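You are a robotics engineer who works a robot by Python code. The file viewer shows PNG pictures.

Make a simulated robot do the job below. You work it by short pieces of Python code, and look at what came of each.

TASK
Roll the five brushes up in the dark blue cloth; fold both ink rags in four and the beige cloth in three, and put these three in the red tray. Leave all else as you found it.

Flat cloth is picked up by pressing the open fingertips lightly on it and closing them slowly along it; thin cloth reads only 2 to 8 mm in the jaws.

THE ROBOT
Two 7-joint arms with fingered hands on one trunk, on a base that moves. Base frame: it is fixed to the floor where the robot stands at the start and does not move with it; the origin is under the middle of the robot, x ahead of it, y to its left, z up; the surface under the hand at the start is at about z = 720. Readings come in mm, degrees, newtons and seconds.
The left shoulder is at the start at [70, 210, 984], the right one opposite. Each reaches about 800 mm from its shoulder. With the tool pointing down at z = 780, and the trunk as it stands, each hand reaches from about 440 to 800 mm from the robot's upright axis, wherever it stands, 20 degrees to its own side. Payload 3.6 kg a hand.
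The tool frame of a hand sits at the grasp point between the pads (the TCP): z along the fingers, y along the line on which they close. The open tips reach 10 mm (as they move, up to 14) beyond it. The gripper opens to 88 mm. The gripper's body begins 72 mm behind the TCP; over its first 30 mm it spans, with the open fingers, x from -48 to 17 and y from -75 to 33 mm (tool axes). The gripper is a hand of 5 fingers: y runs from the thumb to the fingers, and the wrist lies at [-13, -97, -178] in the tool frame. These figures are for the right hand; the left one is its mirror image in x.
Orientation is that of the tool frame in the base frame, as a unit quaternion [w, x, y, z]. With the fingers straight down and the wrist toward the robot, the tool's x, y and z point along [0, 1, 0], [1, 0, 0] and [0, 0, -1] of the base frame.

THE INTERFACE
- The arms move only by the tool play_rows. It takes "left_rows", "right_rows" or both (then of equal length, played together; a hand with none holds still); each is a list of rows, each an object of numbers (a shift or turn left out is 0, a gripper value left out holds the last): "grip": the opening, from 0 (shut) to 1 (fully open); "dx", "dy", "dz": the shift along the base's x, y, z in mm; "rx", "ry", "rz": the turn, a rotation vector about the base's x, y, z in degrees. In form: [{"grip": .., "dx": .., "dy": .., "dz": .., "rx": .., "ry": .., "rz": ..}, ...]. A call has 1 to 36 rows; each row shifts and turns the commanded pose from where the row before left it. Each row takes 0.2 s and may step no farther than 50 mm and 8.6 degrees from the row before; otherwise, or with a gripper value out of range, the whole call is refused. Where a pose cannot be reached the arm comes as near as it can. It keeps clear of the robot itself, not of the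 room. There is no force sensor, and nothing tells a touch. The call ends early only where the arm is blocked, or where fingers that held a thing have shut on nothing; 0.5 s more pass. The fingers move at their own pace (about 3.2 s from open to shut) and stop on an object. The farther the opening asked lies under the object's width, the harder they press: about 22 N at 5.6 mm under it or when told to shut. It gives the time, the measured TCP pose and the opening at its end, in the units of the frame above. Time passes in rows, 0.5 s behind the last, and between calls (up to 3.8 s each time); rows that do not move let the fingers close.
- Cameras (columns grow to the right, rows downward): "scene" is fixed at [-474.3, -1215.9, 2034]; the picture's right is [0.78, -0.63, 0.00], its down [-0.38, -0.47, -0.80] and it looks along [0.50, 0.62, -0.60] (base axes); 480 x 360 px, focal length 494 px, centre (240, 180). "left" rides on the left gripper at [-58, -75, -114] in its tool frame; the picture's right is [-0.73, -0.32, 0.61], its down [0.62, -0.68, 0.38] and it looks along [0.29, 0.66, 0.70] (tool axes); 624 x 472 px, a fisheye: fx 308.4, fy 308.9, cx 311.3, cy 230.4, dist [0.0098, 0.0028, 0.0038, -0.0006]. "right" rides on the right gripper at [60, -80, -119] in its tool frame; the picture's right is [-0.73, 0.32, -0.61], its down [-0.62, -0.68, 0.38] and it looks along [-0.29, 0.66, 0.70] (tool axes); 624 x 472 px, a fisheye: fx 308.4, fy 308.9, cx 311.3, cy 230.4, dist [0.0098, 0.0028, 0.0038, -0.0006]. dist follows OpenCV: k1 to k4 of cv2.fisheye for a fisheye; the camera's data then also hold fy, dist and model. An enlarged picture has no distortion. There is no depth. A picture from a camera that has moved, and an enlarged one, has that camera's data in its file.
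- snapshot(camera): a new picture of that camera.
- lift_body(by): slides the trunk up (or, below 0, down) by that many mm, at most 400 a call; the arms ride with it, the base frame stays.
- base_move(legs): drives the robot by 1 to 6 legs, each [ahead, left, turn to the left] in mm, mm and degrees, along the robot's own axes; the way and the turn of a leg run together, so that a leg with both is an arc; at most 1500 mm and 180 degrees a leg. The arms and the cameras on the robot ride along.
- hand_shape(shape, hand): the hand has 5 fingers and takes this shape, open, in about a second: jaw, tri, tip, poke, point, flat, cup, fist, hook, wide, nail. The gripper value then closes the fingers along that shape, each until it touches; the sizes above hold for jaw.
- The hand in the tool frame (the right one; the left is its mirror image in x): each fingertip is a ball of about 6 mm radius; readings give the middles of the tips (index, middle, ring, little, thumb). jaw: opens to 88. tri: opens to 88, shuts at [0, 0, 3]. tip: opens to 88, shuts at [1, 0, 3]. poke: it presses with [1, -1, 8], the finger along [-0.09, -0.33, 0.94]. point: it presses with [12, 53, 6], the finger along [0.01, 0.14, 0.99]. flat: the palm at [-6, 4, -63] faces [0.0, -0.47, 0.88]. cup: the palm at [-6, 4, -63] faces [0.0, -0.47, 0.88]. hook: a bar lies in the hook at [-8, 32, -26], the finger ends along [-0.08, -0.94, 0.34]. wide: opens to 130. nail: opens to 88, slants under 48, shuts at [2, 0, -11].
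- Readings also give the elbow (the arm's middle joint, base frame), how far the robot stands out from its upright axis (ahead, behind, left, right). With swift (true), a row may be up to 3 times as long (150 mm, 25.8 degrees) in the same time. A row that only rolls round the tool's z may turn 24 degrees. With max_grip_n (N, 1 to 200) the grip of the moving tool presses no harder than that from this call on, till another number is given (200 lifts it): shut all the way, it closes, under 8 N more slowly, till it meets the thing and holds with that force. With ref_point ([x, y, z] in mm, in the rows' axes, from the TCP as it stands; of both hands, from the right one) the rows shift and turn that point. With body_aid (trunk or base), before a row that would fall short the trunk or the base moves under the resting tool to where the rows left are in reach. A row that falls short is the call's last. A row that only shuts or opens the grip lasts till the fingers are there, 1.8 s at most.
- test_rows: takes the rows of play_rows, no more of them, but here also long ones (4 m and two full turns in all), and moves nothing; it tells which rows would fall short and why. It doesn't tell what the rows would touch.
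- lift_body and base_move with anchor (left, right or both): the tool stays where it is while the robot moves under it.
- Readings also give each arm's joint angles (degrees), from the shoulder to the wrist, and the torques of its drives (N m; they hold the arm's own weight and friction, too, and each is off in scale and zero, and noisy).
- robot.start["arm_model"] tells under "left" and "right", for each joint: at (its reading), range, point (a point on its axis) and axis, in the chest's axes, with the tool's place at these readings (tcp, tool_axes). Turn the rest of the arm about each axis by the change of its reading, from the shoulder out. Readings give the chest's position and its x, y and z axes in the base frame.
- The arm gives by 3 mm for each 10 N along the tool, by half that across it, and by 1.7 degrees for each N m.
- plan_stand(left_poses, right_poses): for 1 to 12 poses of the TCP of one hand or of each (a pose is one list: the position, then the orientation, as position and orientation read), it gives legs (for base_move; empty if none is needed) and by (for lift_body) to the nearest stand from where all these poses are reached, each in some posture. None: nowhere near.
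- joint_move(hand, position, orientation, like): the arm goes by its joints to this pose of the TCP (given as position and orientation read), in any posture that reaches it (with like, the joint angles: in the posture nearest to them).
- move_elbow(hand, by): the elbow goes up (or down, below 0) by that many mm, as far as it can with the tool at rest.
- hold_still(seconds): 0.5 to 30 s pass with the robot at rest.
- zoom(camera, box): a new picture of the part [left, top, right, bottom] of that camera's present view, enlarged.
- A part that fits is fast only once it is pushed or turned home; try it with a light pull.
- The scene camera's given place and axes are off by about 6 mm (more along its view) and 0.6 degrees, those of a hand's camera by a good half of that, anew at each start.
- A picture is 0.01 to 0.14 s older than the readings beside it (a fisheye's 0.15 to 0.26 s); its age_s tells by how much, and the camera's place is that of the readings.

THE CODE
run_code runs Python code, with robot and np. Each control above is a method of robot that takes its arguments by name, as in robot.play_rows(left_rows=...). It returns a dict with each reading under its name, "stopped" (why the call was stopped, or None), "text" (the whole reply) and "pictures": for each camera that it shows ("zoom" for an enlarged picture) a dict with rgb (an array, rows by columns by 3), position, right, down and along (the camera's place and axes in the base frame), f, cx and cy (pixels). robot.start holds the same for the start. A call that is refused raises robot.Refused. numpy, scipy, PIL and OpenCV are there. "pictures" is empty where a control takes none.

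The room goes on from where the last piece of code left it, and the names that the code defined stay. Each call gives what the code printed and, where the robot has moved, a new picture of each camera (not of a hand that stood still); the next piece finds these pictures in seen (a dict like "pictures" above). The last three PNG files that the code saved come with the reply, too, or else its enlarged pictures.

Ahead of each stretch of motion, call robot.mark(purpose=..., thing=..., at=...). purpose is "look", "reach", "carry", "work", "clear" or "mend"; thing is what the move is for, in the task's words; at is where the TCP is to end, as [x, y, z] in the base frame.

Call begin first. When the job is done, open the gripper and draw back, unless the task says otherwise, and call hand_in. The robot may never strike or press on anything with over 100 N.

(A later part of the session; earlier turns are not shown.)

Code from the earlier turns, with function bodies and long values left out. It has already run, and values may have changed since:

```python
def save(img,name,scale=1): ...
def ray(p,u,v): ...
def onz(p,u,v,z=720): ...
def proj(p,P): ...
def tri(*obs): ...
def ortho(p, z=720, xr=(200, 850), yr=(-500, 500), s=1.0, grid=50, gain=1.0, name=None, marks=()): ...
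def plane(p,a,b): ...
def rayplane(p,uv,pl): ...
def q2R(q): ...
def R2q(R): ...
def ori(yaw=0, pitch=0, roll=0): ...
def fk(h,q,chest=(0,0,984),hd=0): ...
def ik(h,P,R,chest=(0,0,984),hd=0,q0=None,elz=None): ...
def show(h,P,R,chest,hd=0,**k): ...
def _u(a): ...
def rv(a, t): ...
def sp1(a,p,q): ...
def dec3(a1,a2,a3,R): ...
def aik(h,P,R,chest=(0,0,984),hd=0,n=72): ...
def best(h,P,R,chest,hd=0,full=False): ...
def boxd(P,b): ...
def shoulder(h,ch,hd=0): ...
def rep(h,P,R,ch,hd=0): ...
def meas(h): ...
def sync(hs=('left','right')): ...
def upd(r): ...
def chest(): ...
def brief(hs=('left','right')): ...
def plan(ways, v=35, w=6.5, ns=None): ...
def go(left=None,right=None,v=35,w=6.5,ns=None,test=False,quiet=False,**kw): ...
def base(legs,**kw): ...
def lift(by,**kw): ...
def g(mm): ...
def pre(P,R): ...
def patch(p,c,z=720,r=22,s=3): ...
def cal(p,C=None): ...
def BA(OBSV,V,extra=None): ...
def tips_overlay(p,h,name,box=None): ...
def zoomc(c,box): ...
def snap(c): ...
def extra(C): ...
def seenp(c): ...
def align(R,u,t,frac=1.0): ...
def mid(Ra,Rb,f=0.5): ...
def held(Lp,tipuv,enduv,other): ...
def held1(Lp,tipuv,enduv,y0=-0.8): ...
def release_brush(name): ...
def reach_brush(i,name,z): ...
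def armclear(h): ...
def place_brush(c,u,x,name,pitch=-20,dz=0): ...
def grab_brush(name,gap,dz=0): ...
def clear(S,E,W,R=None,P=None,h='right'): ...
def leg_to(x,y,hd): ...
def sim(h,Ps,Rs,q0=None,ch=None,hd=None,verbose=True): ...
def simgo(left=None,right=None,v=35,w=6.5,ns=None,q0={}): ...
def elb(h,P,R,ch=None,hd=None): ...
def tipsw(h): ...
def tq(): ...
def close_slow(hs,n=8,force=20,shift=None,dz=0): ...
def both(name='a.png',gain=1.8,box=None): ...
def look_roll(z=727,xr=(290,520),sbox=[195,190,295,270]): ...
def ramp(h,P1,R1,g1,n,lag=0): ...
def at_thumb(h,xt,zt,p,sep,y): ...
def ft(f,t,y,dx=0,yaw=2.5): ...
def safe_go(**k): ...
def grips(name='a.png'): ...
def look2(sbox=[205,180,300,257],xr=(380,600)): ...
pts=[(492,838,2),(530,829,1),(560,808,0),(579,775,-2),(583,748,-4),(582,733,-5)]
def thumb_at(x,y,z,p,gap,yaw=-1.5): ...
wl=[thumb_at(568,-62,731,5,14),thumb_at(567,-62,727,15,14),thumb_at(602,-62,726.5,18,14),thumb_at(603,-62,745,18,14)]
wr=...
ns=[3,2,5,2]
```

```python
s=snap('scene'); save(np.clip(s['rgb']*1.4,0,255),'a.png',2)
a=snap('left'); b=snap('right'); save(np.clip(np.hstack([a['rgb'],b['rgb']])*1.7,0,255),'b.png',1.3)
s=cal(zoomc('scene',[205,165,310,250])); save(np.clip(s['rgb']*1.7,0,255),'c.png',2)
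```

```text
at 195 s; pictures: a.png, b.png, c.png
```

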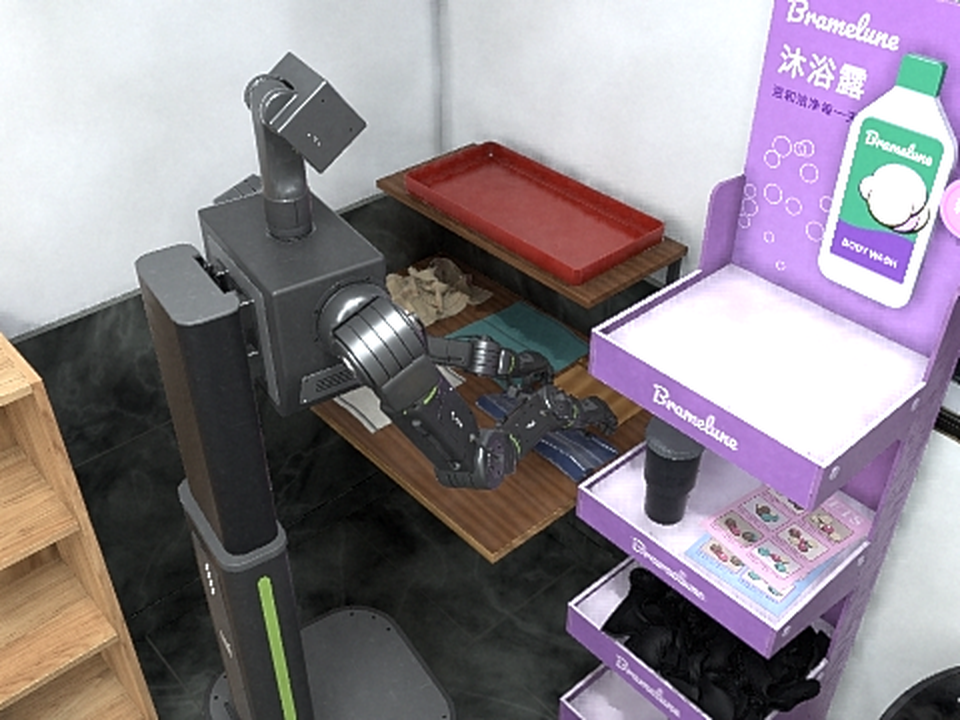

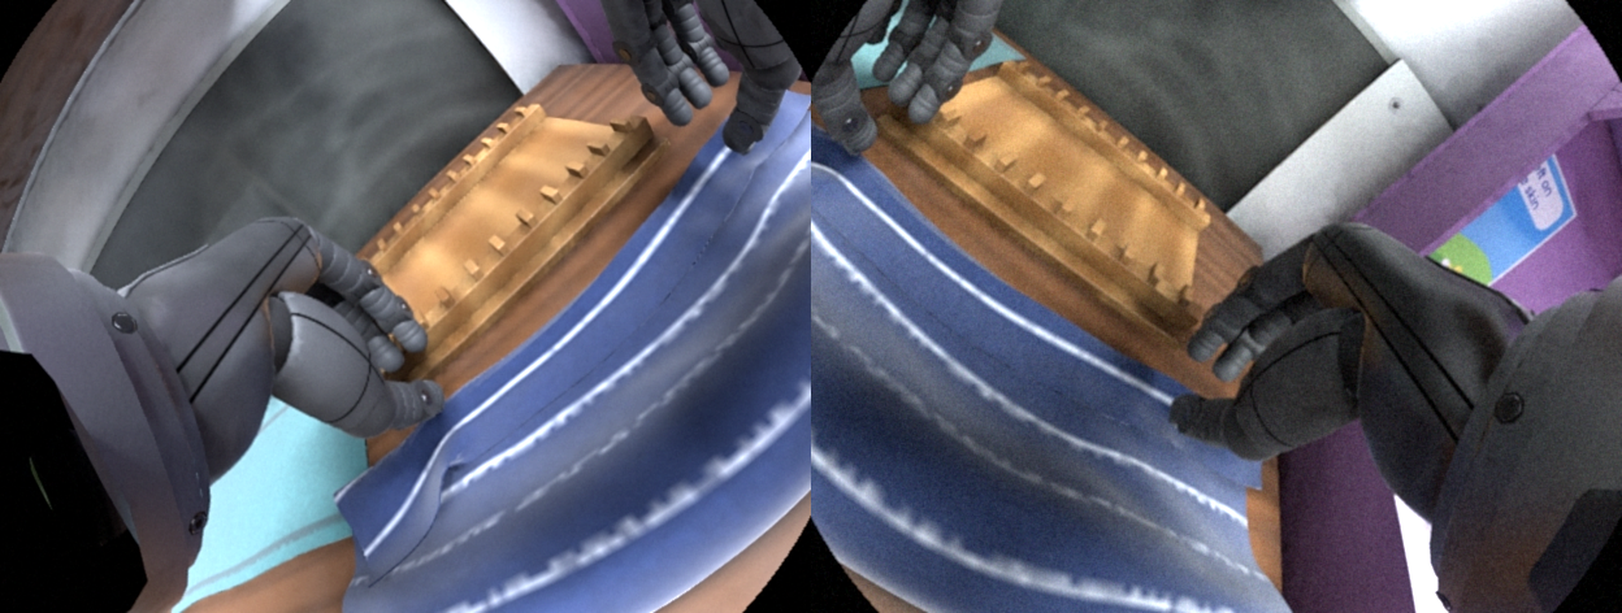

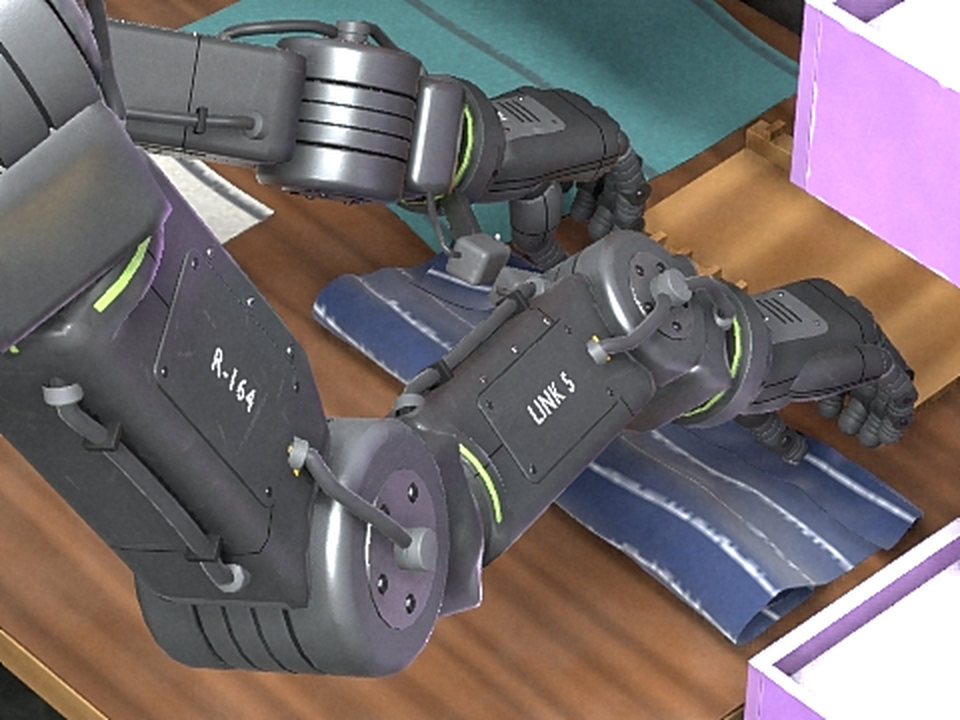

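```python
s=cal(zoomc('scene',[265,205,315,245])); save(np.clip(s['rgb']*1.9,0,255),'c.png',2)
a=cal(snap('left'));b=cal(snap('right'))
save(np.vstack([ortho(a,z=724,xr=(470,660),yr=(-320,40),s=2.6,gain=1.8,grid=20),ortho(b,z=724,xr=(470,660),yr=(-320,40),s=2.6,gain=1.8,grid=20)]),'a.png')
s=cal(zoomc('scene',[205,165,310,250])); ortho(s,z=724,xr=(450,660),yr=(-320,40),s=3,gain=1.9,grid=20,name='b.png')
```

```text
at 195 s; pictures: c.png, a.png, b.png
```

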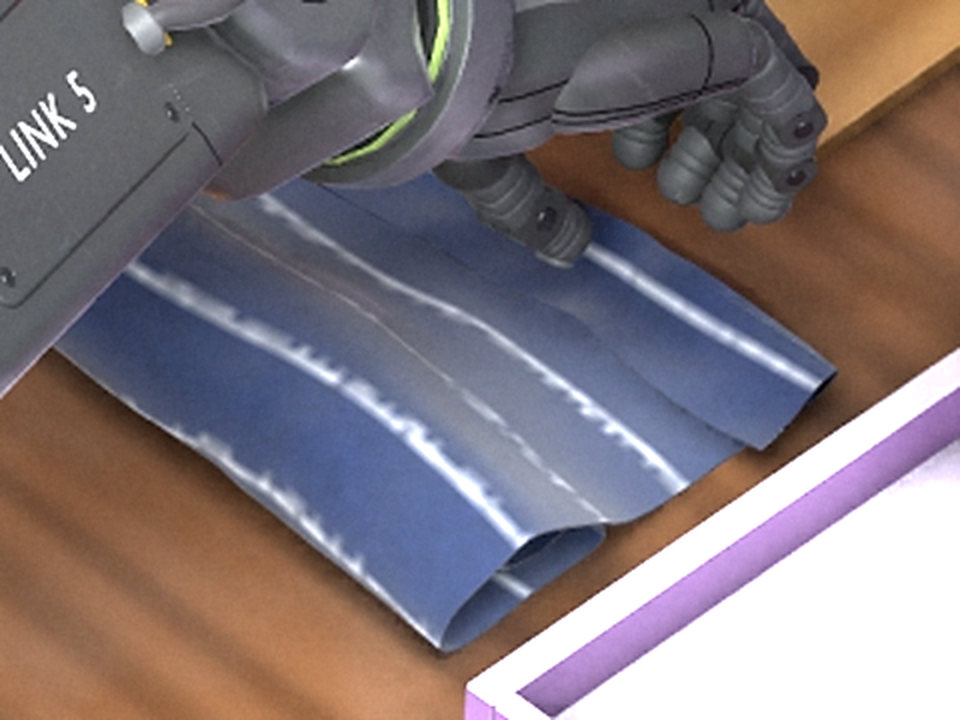

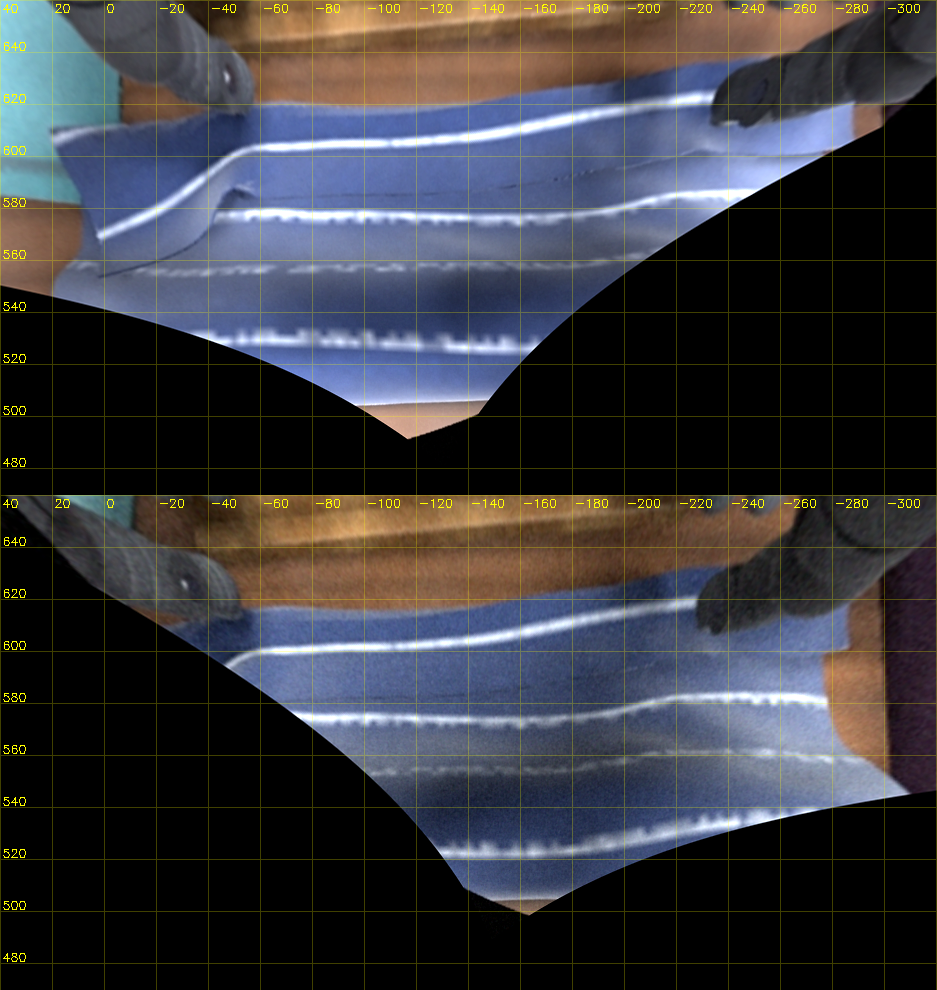

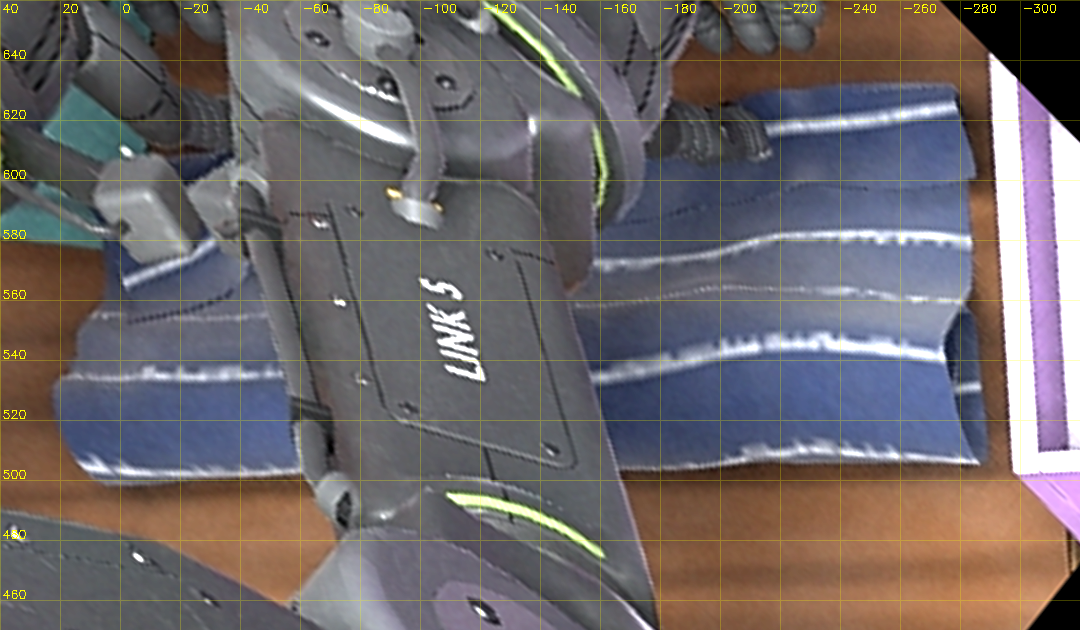

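```python
R0=ori(0.5,0)
robot.mark(purpose='reach',thing='dark blue cloth with the brushes',at=[529,-55,729.5])
go(left=[([585,-59,772],ori(-1,10),g(42)),([531,-55,764],R0,g(76)),([528,-55,729.8],R0,g(76))],
   right=[([585,-217,772],ori(-1,10),g(42)),([535,-208,764],R0,g(76)),([532,-207,729.8],R0,g(76))],ns=[5,6,4])
print(tipsw('left').round(1),tipsw('right').round(1))
a=snap('left'); b=snap('right'); save(np.clip(np.hstack([a['rgb'],b['rgb']])*1.7,0,255),'b.png',1.3)
s=cal(zoomc('scene',[225,190,310,254])); save(np.clip(s['rgb']*1.7,0,255),'c.png',2)
```

```text
t 198.9 stopped None base [18.9, -108.7, -5.0] chest z 1269.9
left [528.  -54.6 731.2] off [0.  0.4 1.4] ang 0.2 gap 75.4 elb [204.0, 129.0, 980.0] q [ 13.  12. -39.  78. -10. -55.  50.]
right [ 532.2 -207.2  730.6] off [ 0.2 -0.2  0.8] ang 0.2 gap 75.9 elb [190.0, -362.0, 988.0] q [ 19.   8. -44.  70.  -6. -50.  43.]
[[572.1 -58.6 728.2]
 [572.7 -43.6 727.8]
 [571.7 -29.7 731.1]
 [569.6 -19.2 744.1]
 [483.1 -55.  730. ]] [[ 576.3 -202.2  727.4]
 [ 575.9 -217.1  727.4]
 [ 576.1 -230.4  730.8]
 [ 577.2 -242.9  743.5]
 [ 488.1 -207.7  727.8]]
at 199 s; pictures: scene, right, left, b.png, c.png
```

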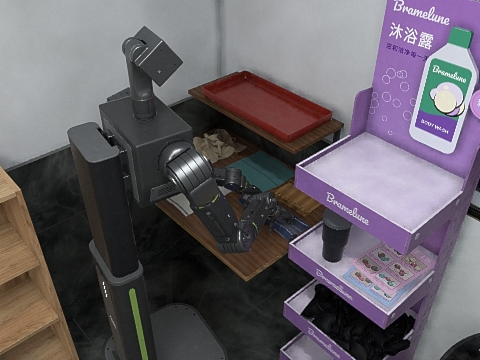

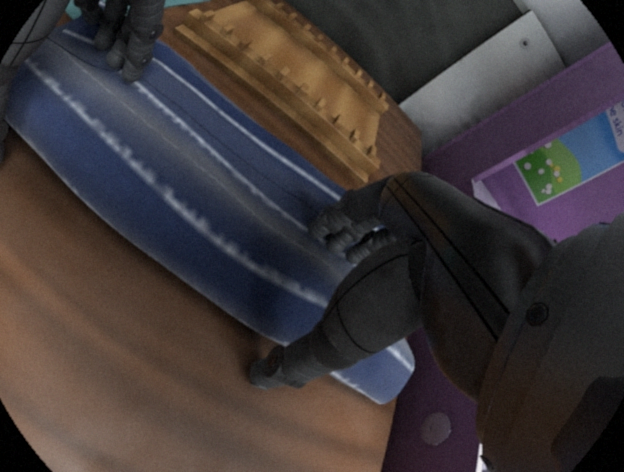

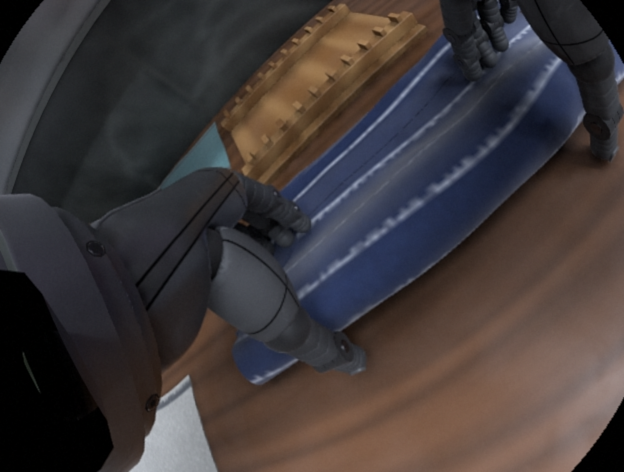

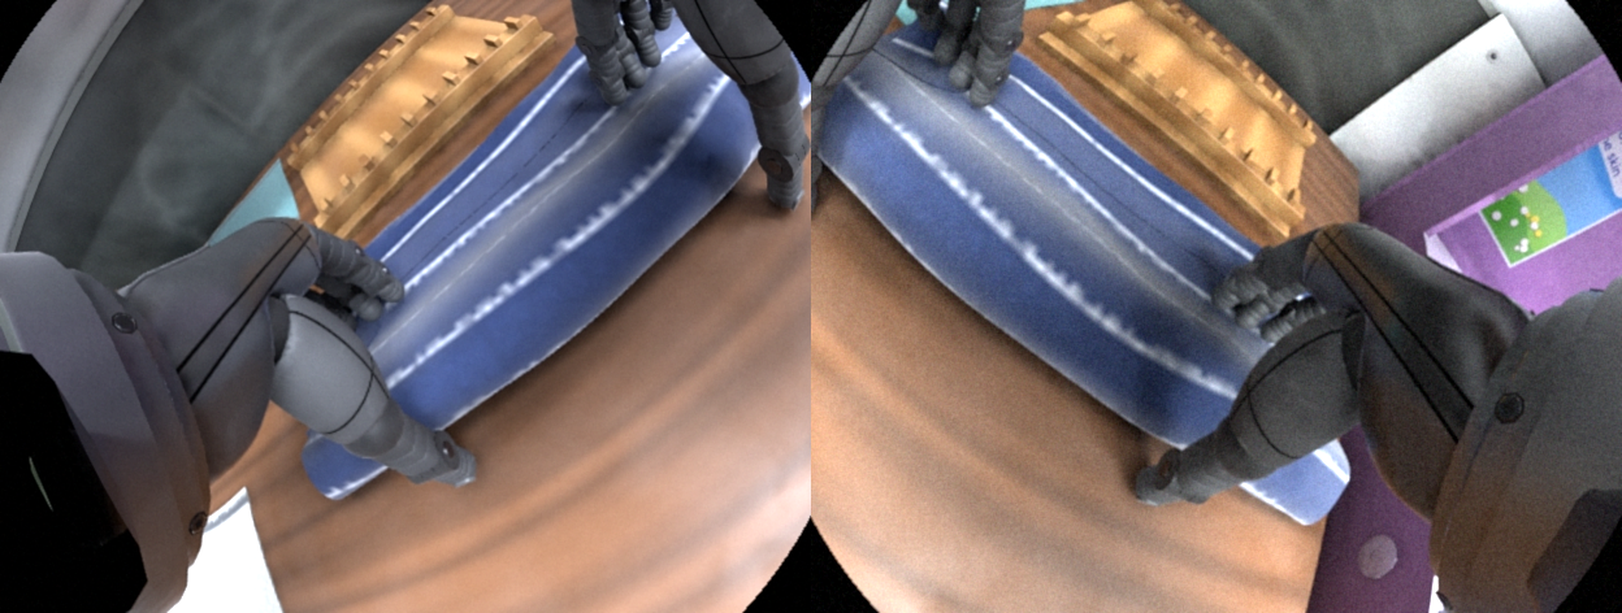

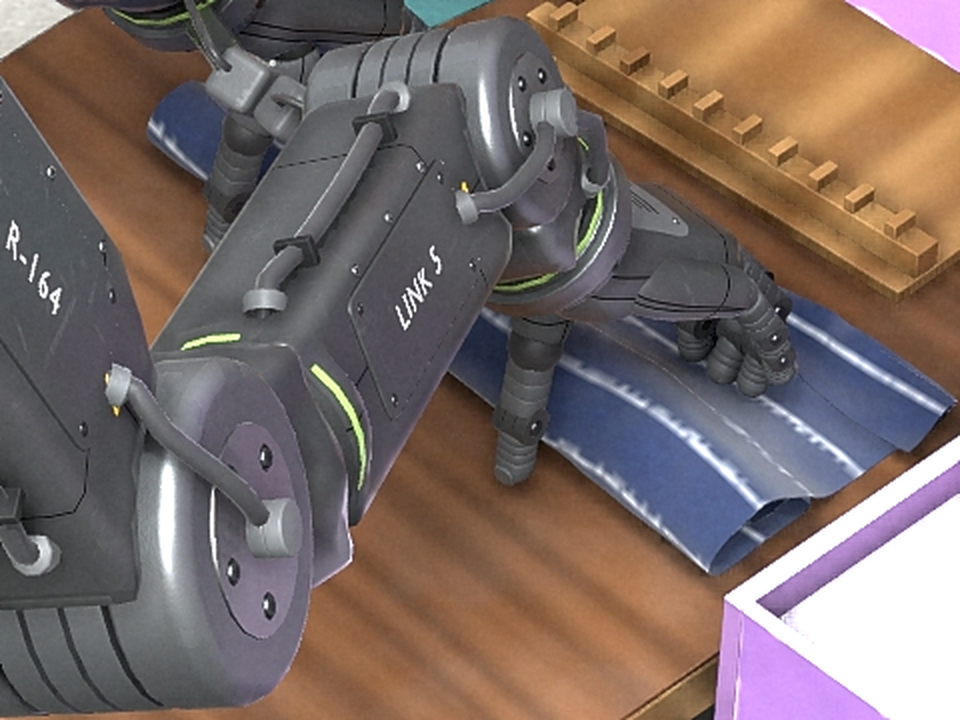

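```python
R1=ori(0.5,1.2)
robot.mark(purpose='work',thing='dark blue cloth with the brushes',at=[528,-55,729.5])
go(left=[([528,-55,729.3],R1,g(60)),([528,-55,729.5],R1,g(26)),(None,None,None)],
   right=[([531,-207,729.3],R1,g(60)),([530,-207,729.5],R1,g(26)),(None,None,None)],ns=[3,7,1],max_grip_n=15)
print(tipsw('left').round(1),tipsw('right').round(1))
a=snap('left'); b=snap('right'); save(np.clip(np.hstack([a['rgb'],b['rgb']])*1.7,0,255),'b.png',1.3)
s=cal(zoomc('scene',[245,200,310,249])); save(np.clip(s['rgb']*1.7,0,255),'c.png',2)
```

```text
t 202.9 stopped None base [18.9, -108.7, -5.0] chest z 1269.9
left [528.6 -54.7 730.9] off [0.6 0.3 1.4] ang 0.4 gap 18.2 elb [202.0, 129.0, 979.0] q [ 13.  12. -39.  78. -12. -54.  51.]
right [ 530.9 -207.1  730.5] off [ 0.9 -0.1  1. ] ang 0.2 gap 21.2 elb [185.0, -363.0, 986.0] q [ 18.   8. -43.  71.  -7. -49.  44.]
[[540.  -59.3 727.6]
 [539.6 -44.7 728.2]
 [538.4 -32.  730.2]
 [533.9 -18.6 740.9]
 [504.6 -55.  727.5]] [[ 546.4 -202.7  727.3]
 [ 547.  -216.5  727.9]
 [ 553.5 -230.7  730.8]
 [ 542.7 -243.6  740.7]
 [ 512.7 -208.1  727.6]]
at 203 s; pictures: scene, right, left, b.png, c.png
```

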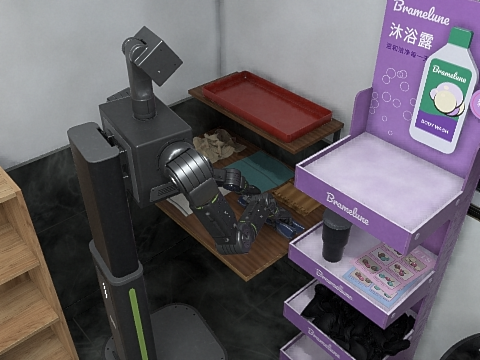

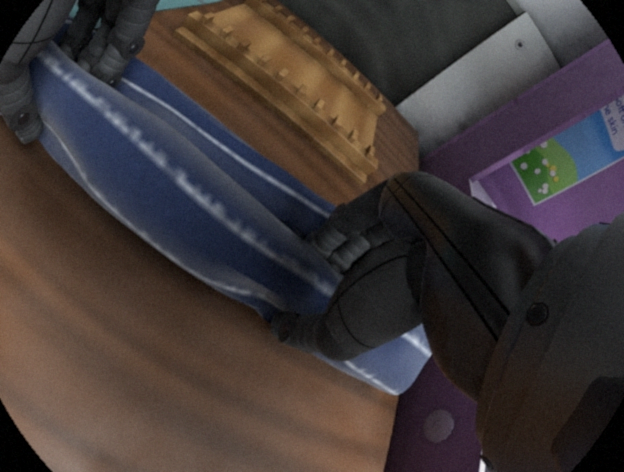

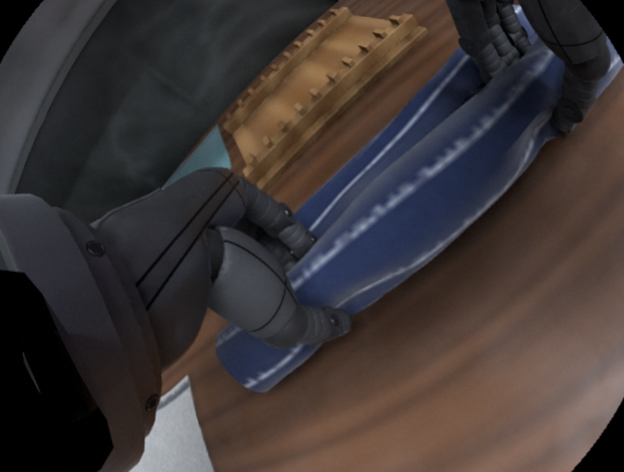

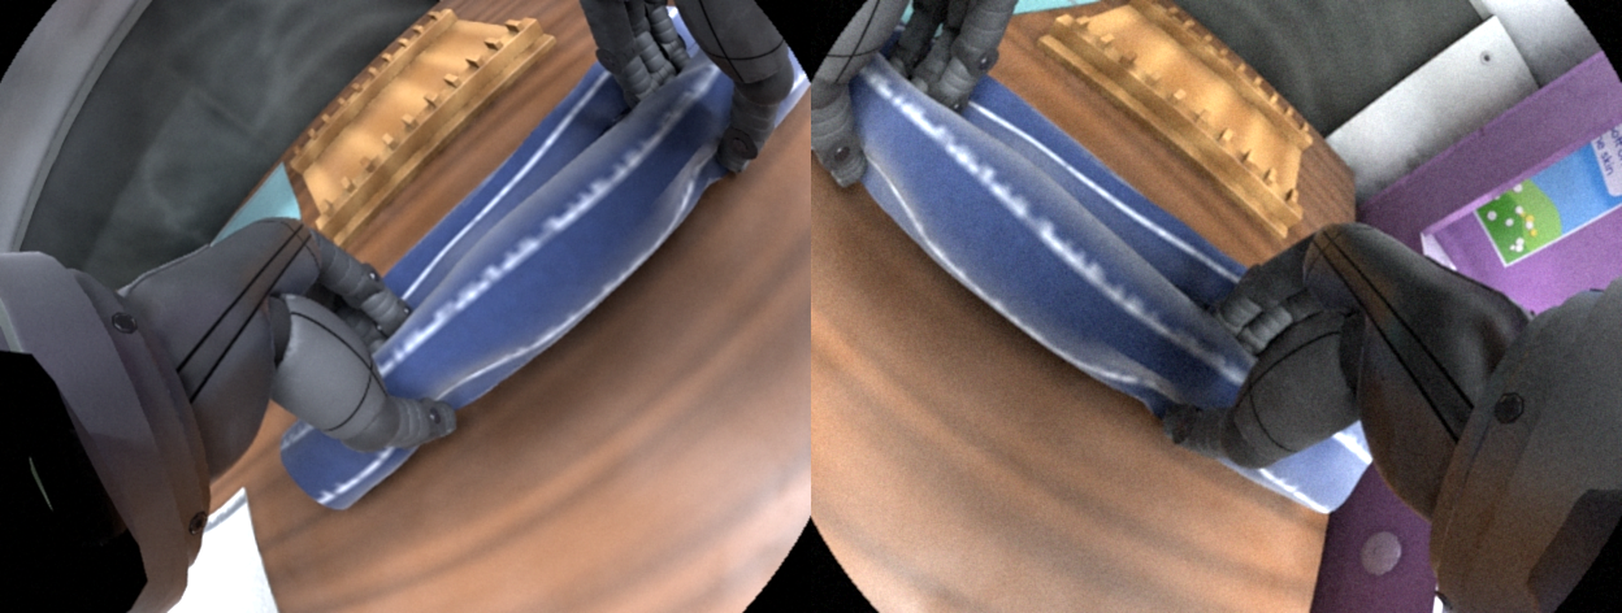

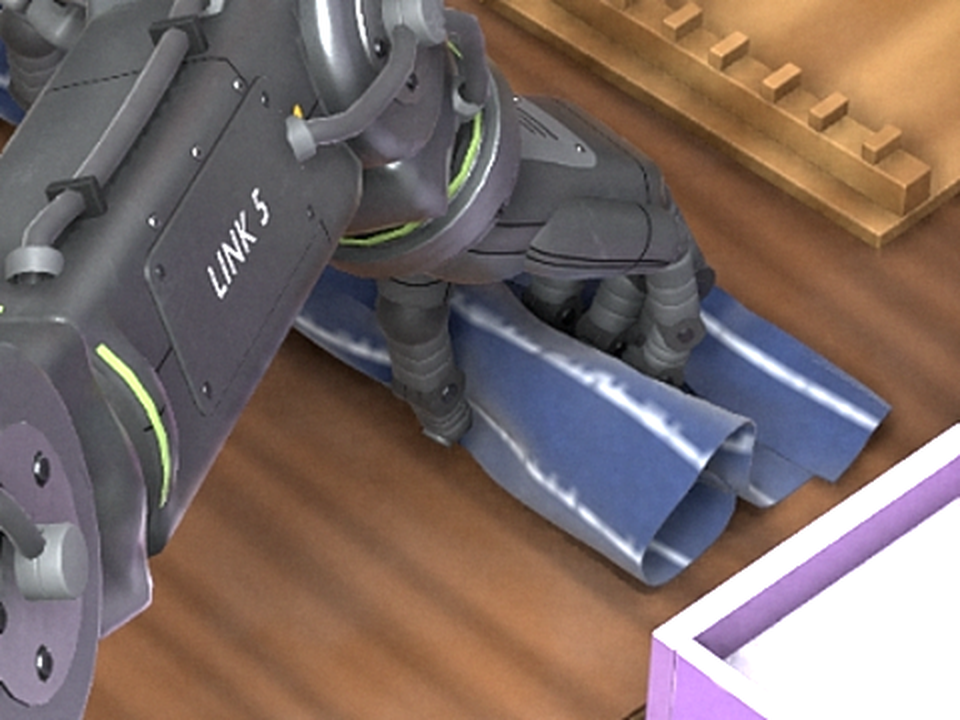

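```python
robot.mark(purpose='work',thing='dark blue cloth with the brushes',at=[505,-55,835])
R2=ori(0.5,25)
go(left=[([528,-55,730],R1,g(8)),([524,-55,755],ori(0.5,6),None),([505,-55,835],R2,None)],
   right=[([530,-207,730],R1,g(8)),([526,-207,755],ori(0.5,6),None),([507,-207,835],R2,None)],ns=[2,4,6],max_grip_n=15)
print(tipsw('left').round(1),tipsw('right').round(1))
a=snap('left'); b=snap('right'); save(np.clip(np.hstack([a['rgb'],b['rgb']])*1.7,0,255),'b.png',1.3)
s=cal(zoomc('scene',[225,175,310,239])); save(np.clip(s['rgb']*1.7,0,255),'c.png',2)
```

```text
t 206.4 stopped None base [18.9, -108.7, -5.0] chest z 1270.5
left [505.9 -54.3 836.1] off [0.9 0.7 1.1] ang 0.1 gap 6.7 elb [136.0, 164.0, 973.0] q [ -0.  18. -40. 104. -39. -55.  64.]
right [ 507.8 -206.7  835.5] off [0.8 0.3 0.5] ang 0.3 gap 10.1 elb [107.0, -393.0, 972.0] q [  4.  15. -41. 100. -33. -46.  56.]
[[514.6 -59.4 834.6]
 [513.4 -45.5 836. ]
 [514.2 -30.6 837.5]
 [504.8 -17.3 846.8]
 [488.7 -54.9 825.3]] [[ 516.9 -200.1  837. ]
 [ 514.7 -216.4  837.2]
 [ 517.1 -229.6  839.3]
 [ 518.1 -243.3  850.2]
 [ 500.3 -207.1  831.2]]
at 207 s; pictures: scene, right, left, b.png, c.png
```

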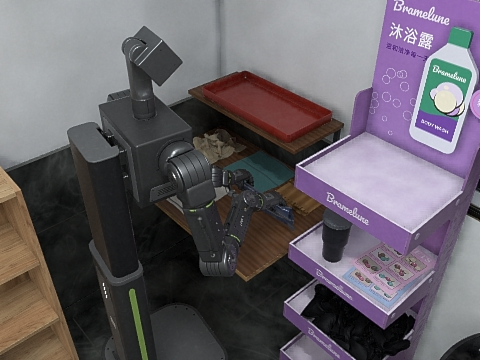

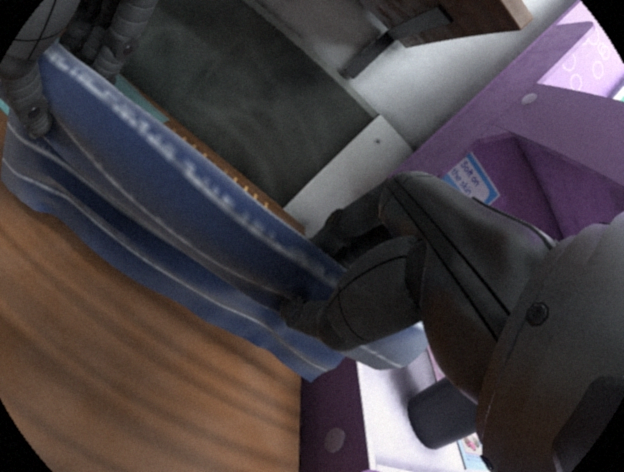

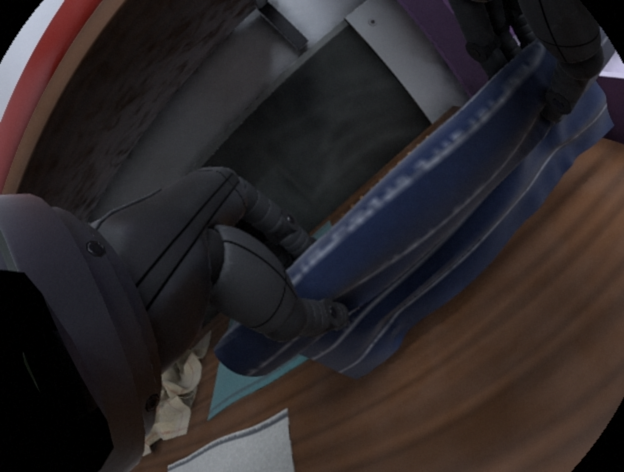

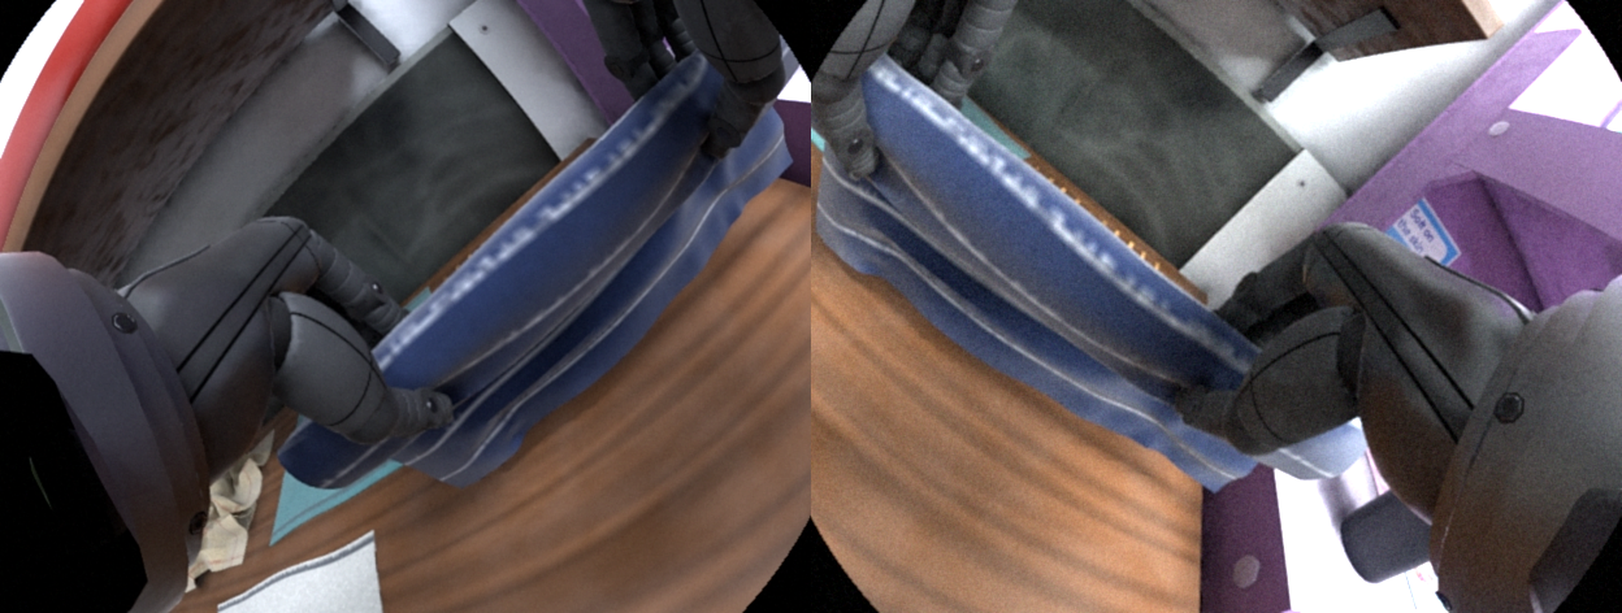

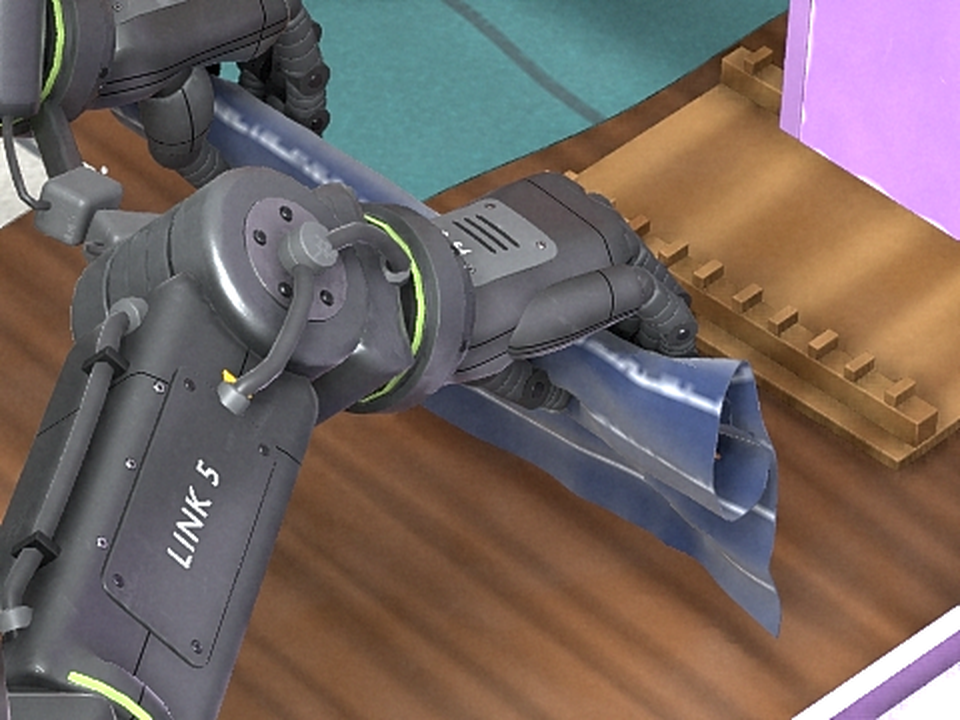

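```python
a=cal(snap('left')); b=cal(snap('right'))
s=cal(zoomc('scene',[225,175,310,239])); print(s['rgb'].shape)
z=cal(zoomc('scene',[275,198,305,236])); save(np.clip(z['rgb']*1.9,0,255),'c.png',2)
try:
    print(tri([(s,(780/2,637/2)),(b,(1213/1.3-624,490/1.3))]))
except Exception as e: print(e)
```

```text
(360, 480, 3)
not enough values to unpack (expected 3, got 2)
at 207 s; pictures: c.png
```

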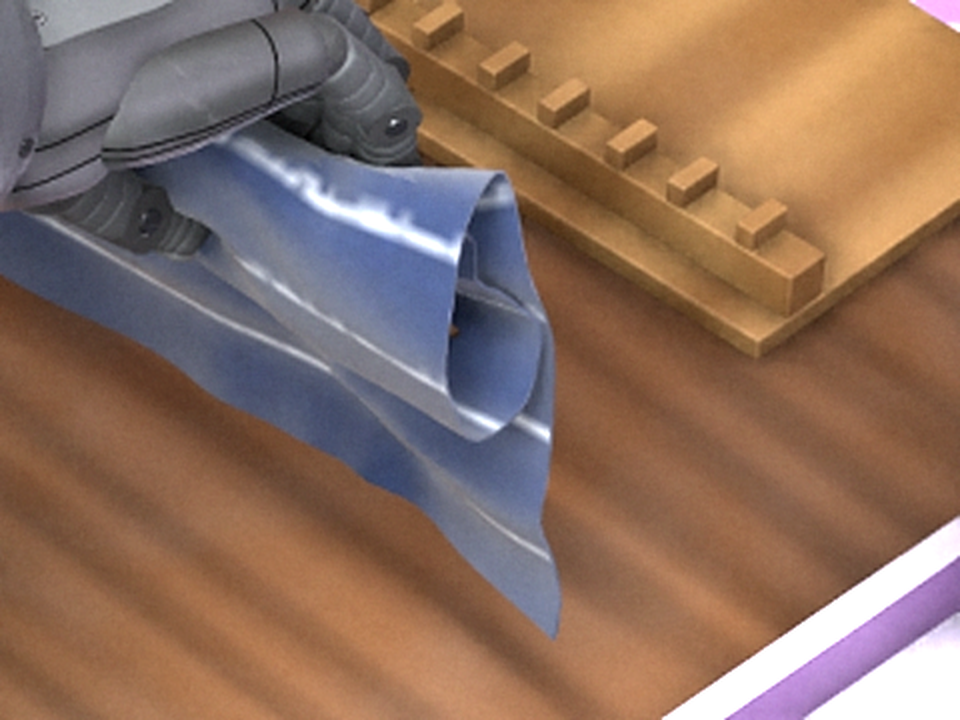

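```python
print(tri((s,780/2,637/2),(b,1213/1.3-624,490/1.3)))
for (u,v) in [(557,638),(482,441),(497,172),(548,440),(453,330),(440,390),(530,310)]:
    o,d=ray(z,u/2,v/2); print((u,v),(o+d*(-283-o[1])/d[1]).round(1))
# left corner of the tail
a2=cal(zoomc('left',[260,260,460,410])); save(np.clip(a2['rgb']*2,0,255),'a.png',1.5)
for (u,v) in [(463/1.3,487/1.3),(520/1.3,440/1.3)]:
    for yy in (10,-20,-50):
        o,d=ray(a,u,v); print(yy,(o+d*(yy-o[1])/d[1]).round(1))
```

```text
(array([ 537.7, -286.3,  754.6]), [1.4, 1.4])
(557, 638) [ 539.8 -283.   749. ]
(482, 441) [ 513.3 -283.   816.6]
(497, 172) [ 510.8 -283.   886. ]
(548, 440) [ 531.8 -283.   806.4]
(453, 330) [ 502.6 -283.   850.9]
(440, 390) [ 500.5 -283.   836.9]
(530, 310) [ 523.3 -283.   844.7]
10 [546.6  10.  709.1]
-20 [506.7 -20.  758.3]
-50 [466.7 -50.  807.5]
10 [678.8  10.  566.7]
-20 [607.2 -20.  650. ]
-50 [535.6 -50.  733.3]
at 207 s; pictures: a.png
```

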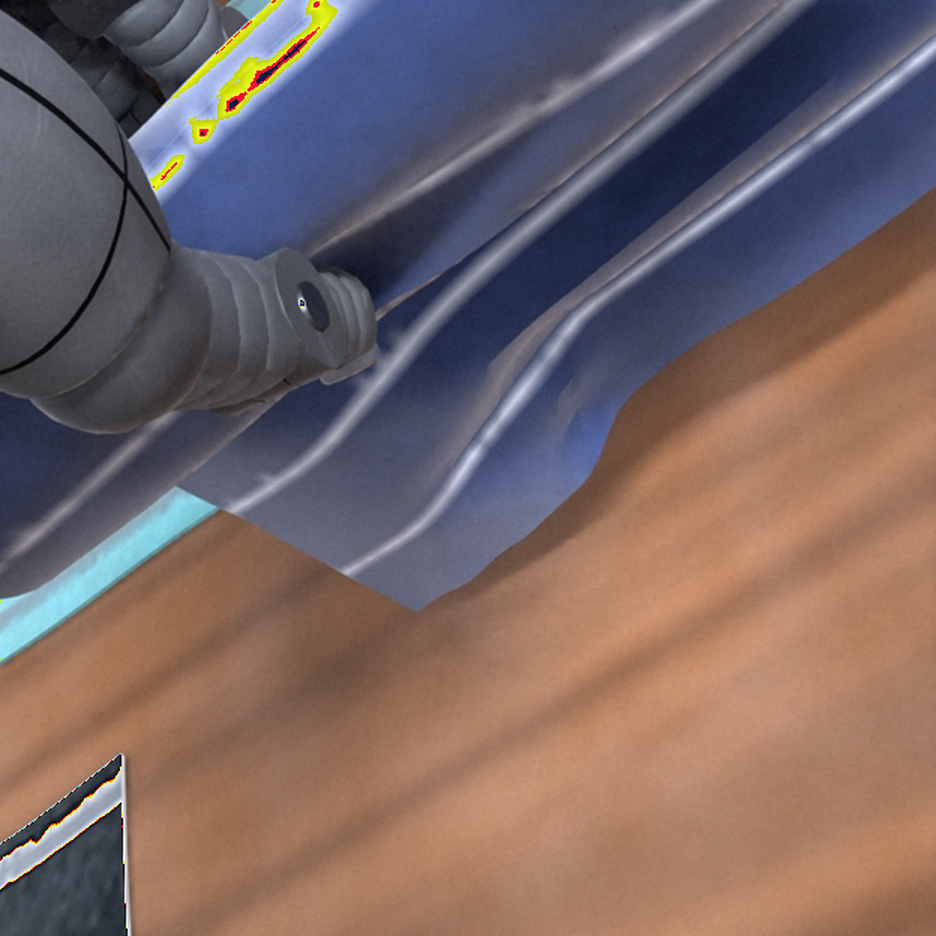

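```python
def W(y,dx=0,dz=0):
    return [([425+dx,y,812],ori(0.5,25),None),([450+dx,y,785],ori(0.5,30),None),([485+dx,y,760],ori(0.5,38),None),([510+dx,y,743+dz],ori(0.5,45),None)]
go(left=W(-55),right=W(-207,2,-2),ns=[5,3,3,3],test=True)
print(simgo(left=W(-55),right=W(-207,2,-2),ns=[5,3,3,3]))
```

```text
n 14 max step 28 ['every row is in reach']
left worst (28, 'table', 14, array([156., 134., 969.])) | min margin 25 max jump 7 | end (28, 'table') [156. 134. 969.] [  5.  12. -51.  66. -91. -52. 122.]
right worst (26, 'table', 14, array([ 130., -364.,  971.])) | min margin 34 max jump 11 | end (26, 'table') [ 130. -364.  971.] [  8.  11. -53.  62. -98. -43. 128.]
{'left': array([  5. ,  12.3, -51.3,  66. , -90.8, -51.7, 121.8]), 'right': array([  8.4,  10.8, -52.6,  61.7, -98.5, -42.6, 127.5])}
at 207 s; pictures: scene
```

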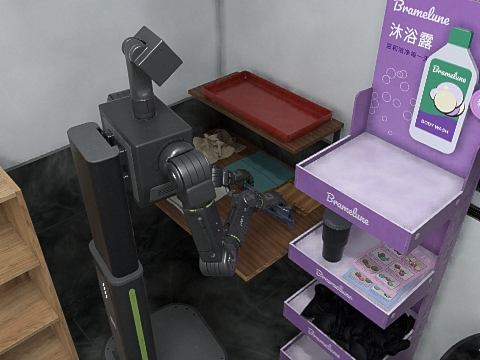

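```python
robot.mark(purpose='work',thing='dark blue cloth with the brushes',at=[510,-55,743])
safe_go(left=W(-55),right=W(-207,2,-2),ns=[6,3,3,3],max_grip_n=15)
print(tipsw('left').round(1),tipsw('right').round(1))
a=snap('left'); b=snap('right'); save(np.clip(np.hstack([a['rgb'],b['rgb']])*1.7,0,255),'b.png',1.3)
z=cal(zoomc('scene',[240,200,305,249])); save(np.clip(z['rgb']*1.9,0,255),'c.png',2)
```

```text
t 211.0 stopped None base [18.9, -108.7, -5.0] chest z 1270.1
left [509.9 -54.5 744.8] off [-0.1  0.5  1.8] ang 0.3 gap 6.2 elb [147.0, 131.0, 967.0] q [  3.  12. -48.  68. -93. -50. 121.]
right [ 512.1 -206.9  742.4] off [0.1 0.1 1.4] ang 0.2 gap 8.1 elb [125.0, -364.0, 969.0] q [   7.   10.  -50.   63. -100.  -42.  127.]
[[517.5 -58.6 747.2]
 [516.9 -45.7 747.3]
 [515.7 -31.1 749.3]
 [505.7 -17.6 755.7]
 [497.4 -55.2 728.8]] [[ 520.5 -202.4  747.4]
 [ 519.2 -215.9  745.3]
 [ 518.1 -230.   747.4]
 [ 515.3 -242.6  759.2]
 [ 505.3 -207.5  733.5]]
at 211 s; pictures: scene, right, left, b.png, c.png
```

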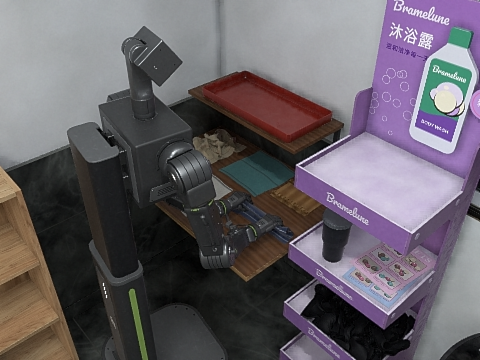

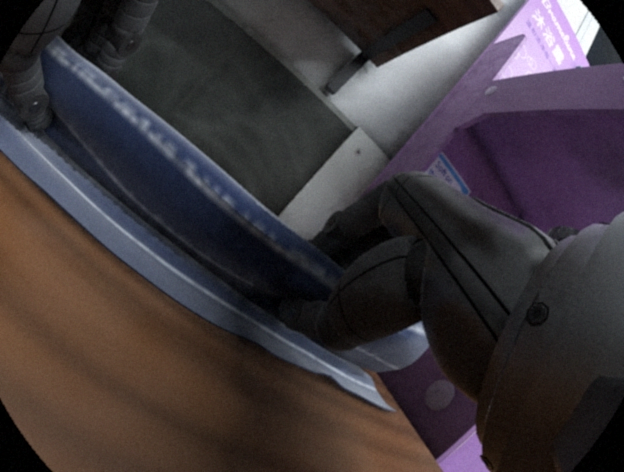

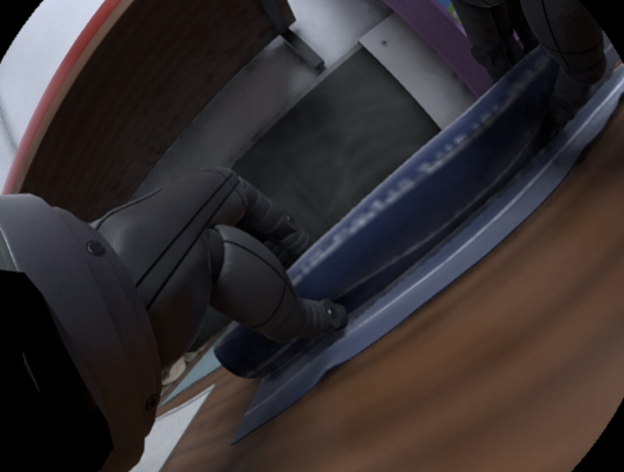

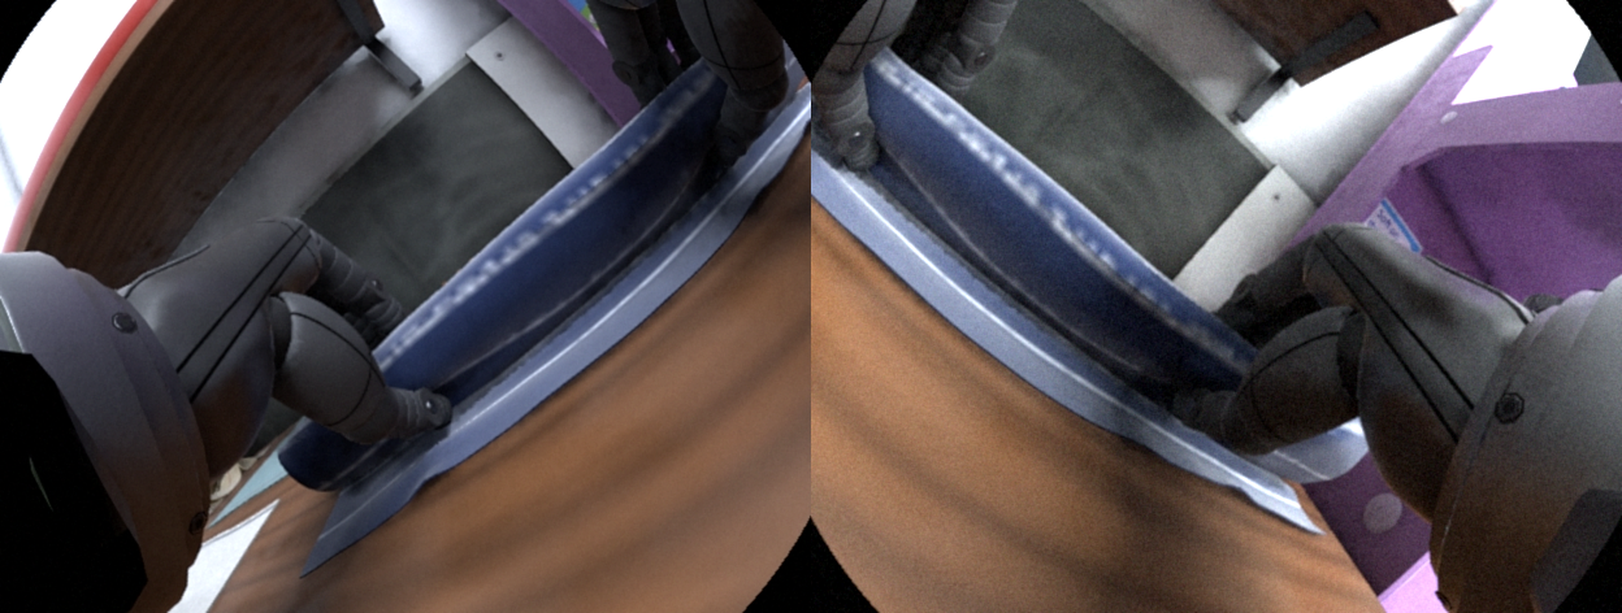

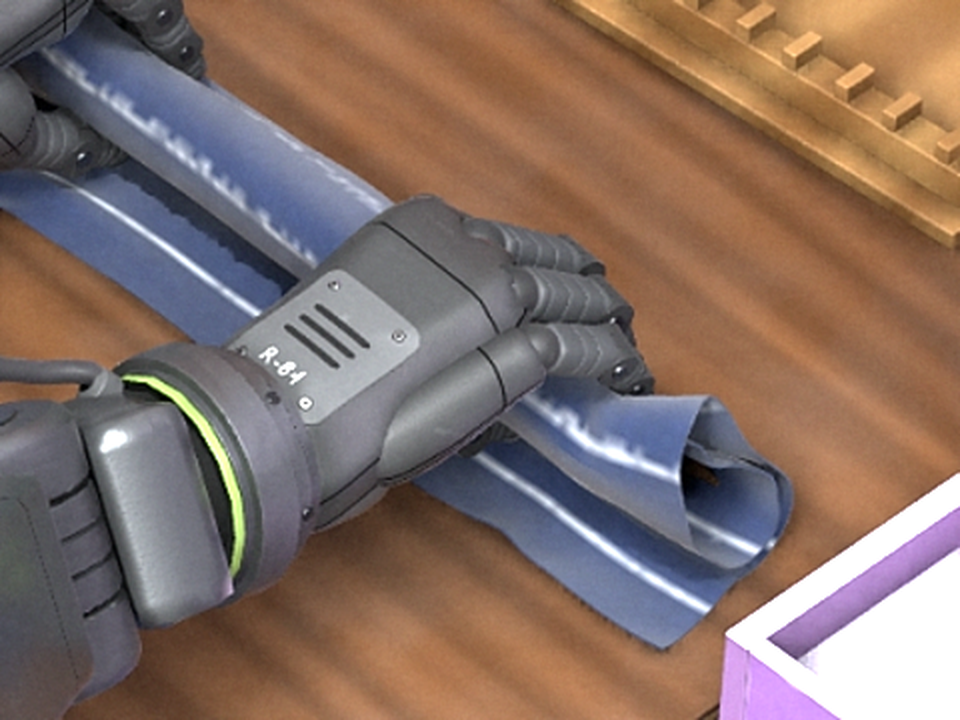

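```python
robot.mark(purpose='clear',thing='dark blue cloth with the brushes',at=[470,-55,765])
safe_go(left=[thumb_at(492,-55,730,43,26,0.5),thumb_at(470,-55,730.5,40,44,0.5),thumb_at(445,-55,737,35,52,0.5)],
        right=[thumb_at(494,-207,730,43,26,0.5),thumb_at(472,-207,730.5,40,44,0.5),thumb_at(447,-207,737,35,52,0.5)],ns=[4,4,3],max_grip_n=200)
print(tipsw('left').round(1),tipsw('right').round(1))
a=snap('left'); b=snap('right'); save(np.clip(np.hstack([a['rgb'],b['rgb']])*1.7,0,255),'b.png',1.3)
z=cal(zoomc('scene',[240,200,305,249])); save(np.clip(z['rgb']*1.9,0,255),'c.png',2)
```

```text
t 213.8 stopped None base [18.9, -108.7, -5.0] chest z 1270.1
left [470.4 -54.8 758.7] off [ 0.6 -0.   1.3] ang 0.2 gap 51.1 elb [103.0, 149.0, 968.0] q [ -6.  14. -43.  86. -76. -45.  98.]
right [ 472.7 -207.2  758.7] off [ 0.9 -0.4  1.3] ang 0.3 gap 50.4 elb [70.0, -374.0, 966.0] q [ -4.  12. -42.  83. -78. -33.  96.]
[[498.5 -59.4 775.6]
 [497.7 -45.  774.8]
 [495.8 -31.8 777.2]
 [491.8 -19.2 786.7]
 [445.2 -55.2 737.5]] [[ 500.1 -202.1  773.7]
 [ 500.3 -216.1  775.2]
 [ 498.8 -230.2  777.2]
 [ 493.8 -243.5  786.8]
 [ 448.1 -207.7  739.4]]
at 214 s; pictures: scene, right, left, b.png, c.png
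```

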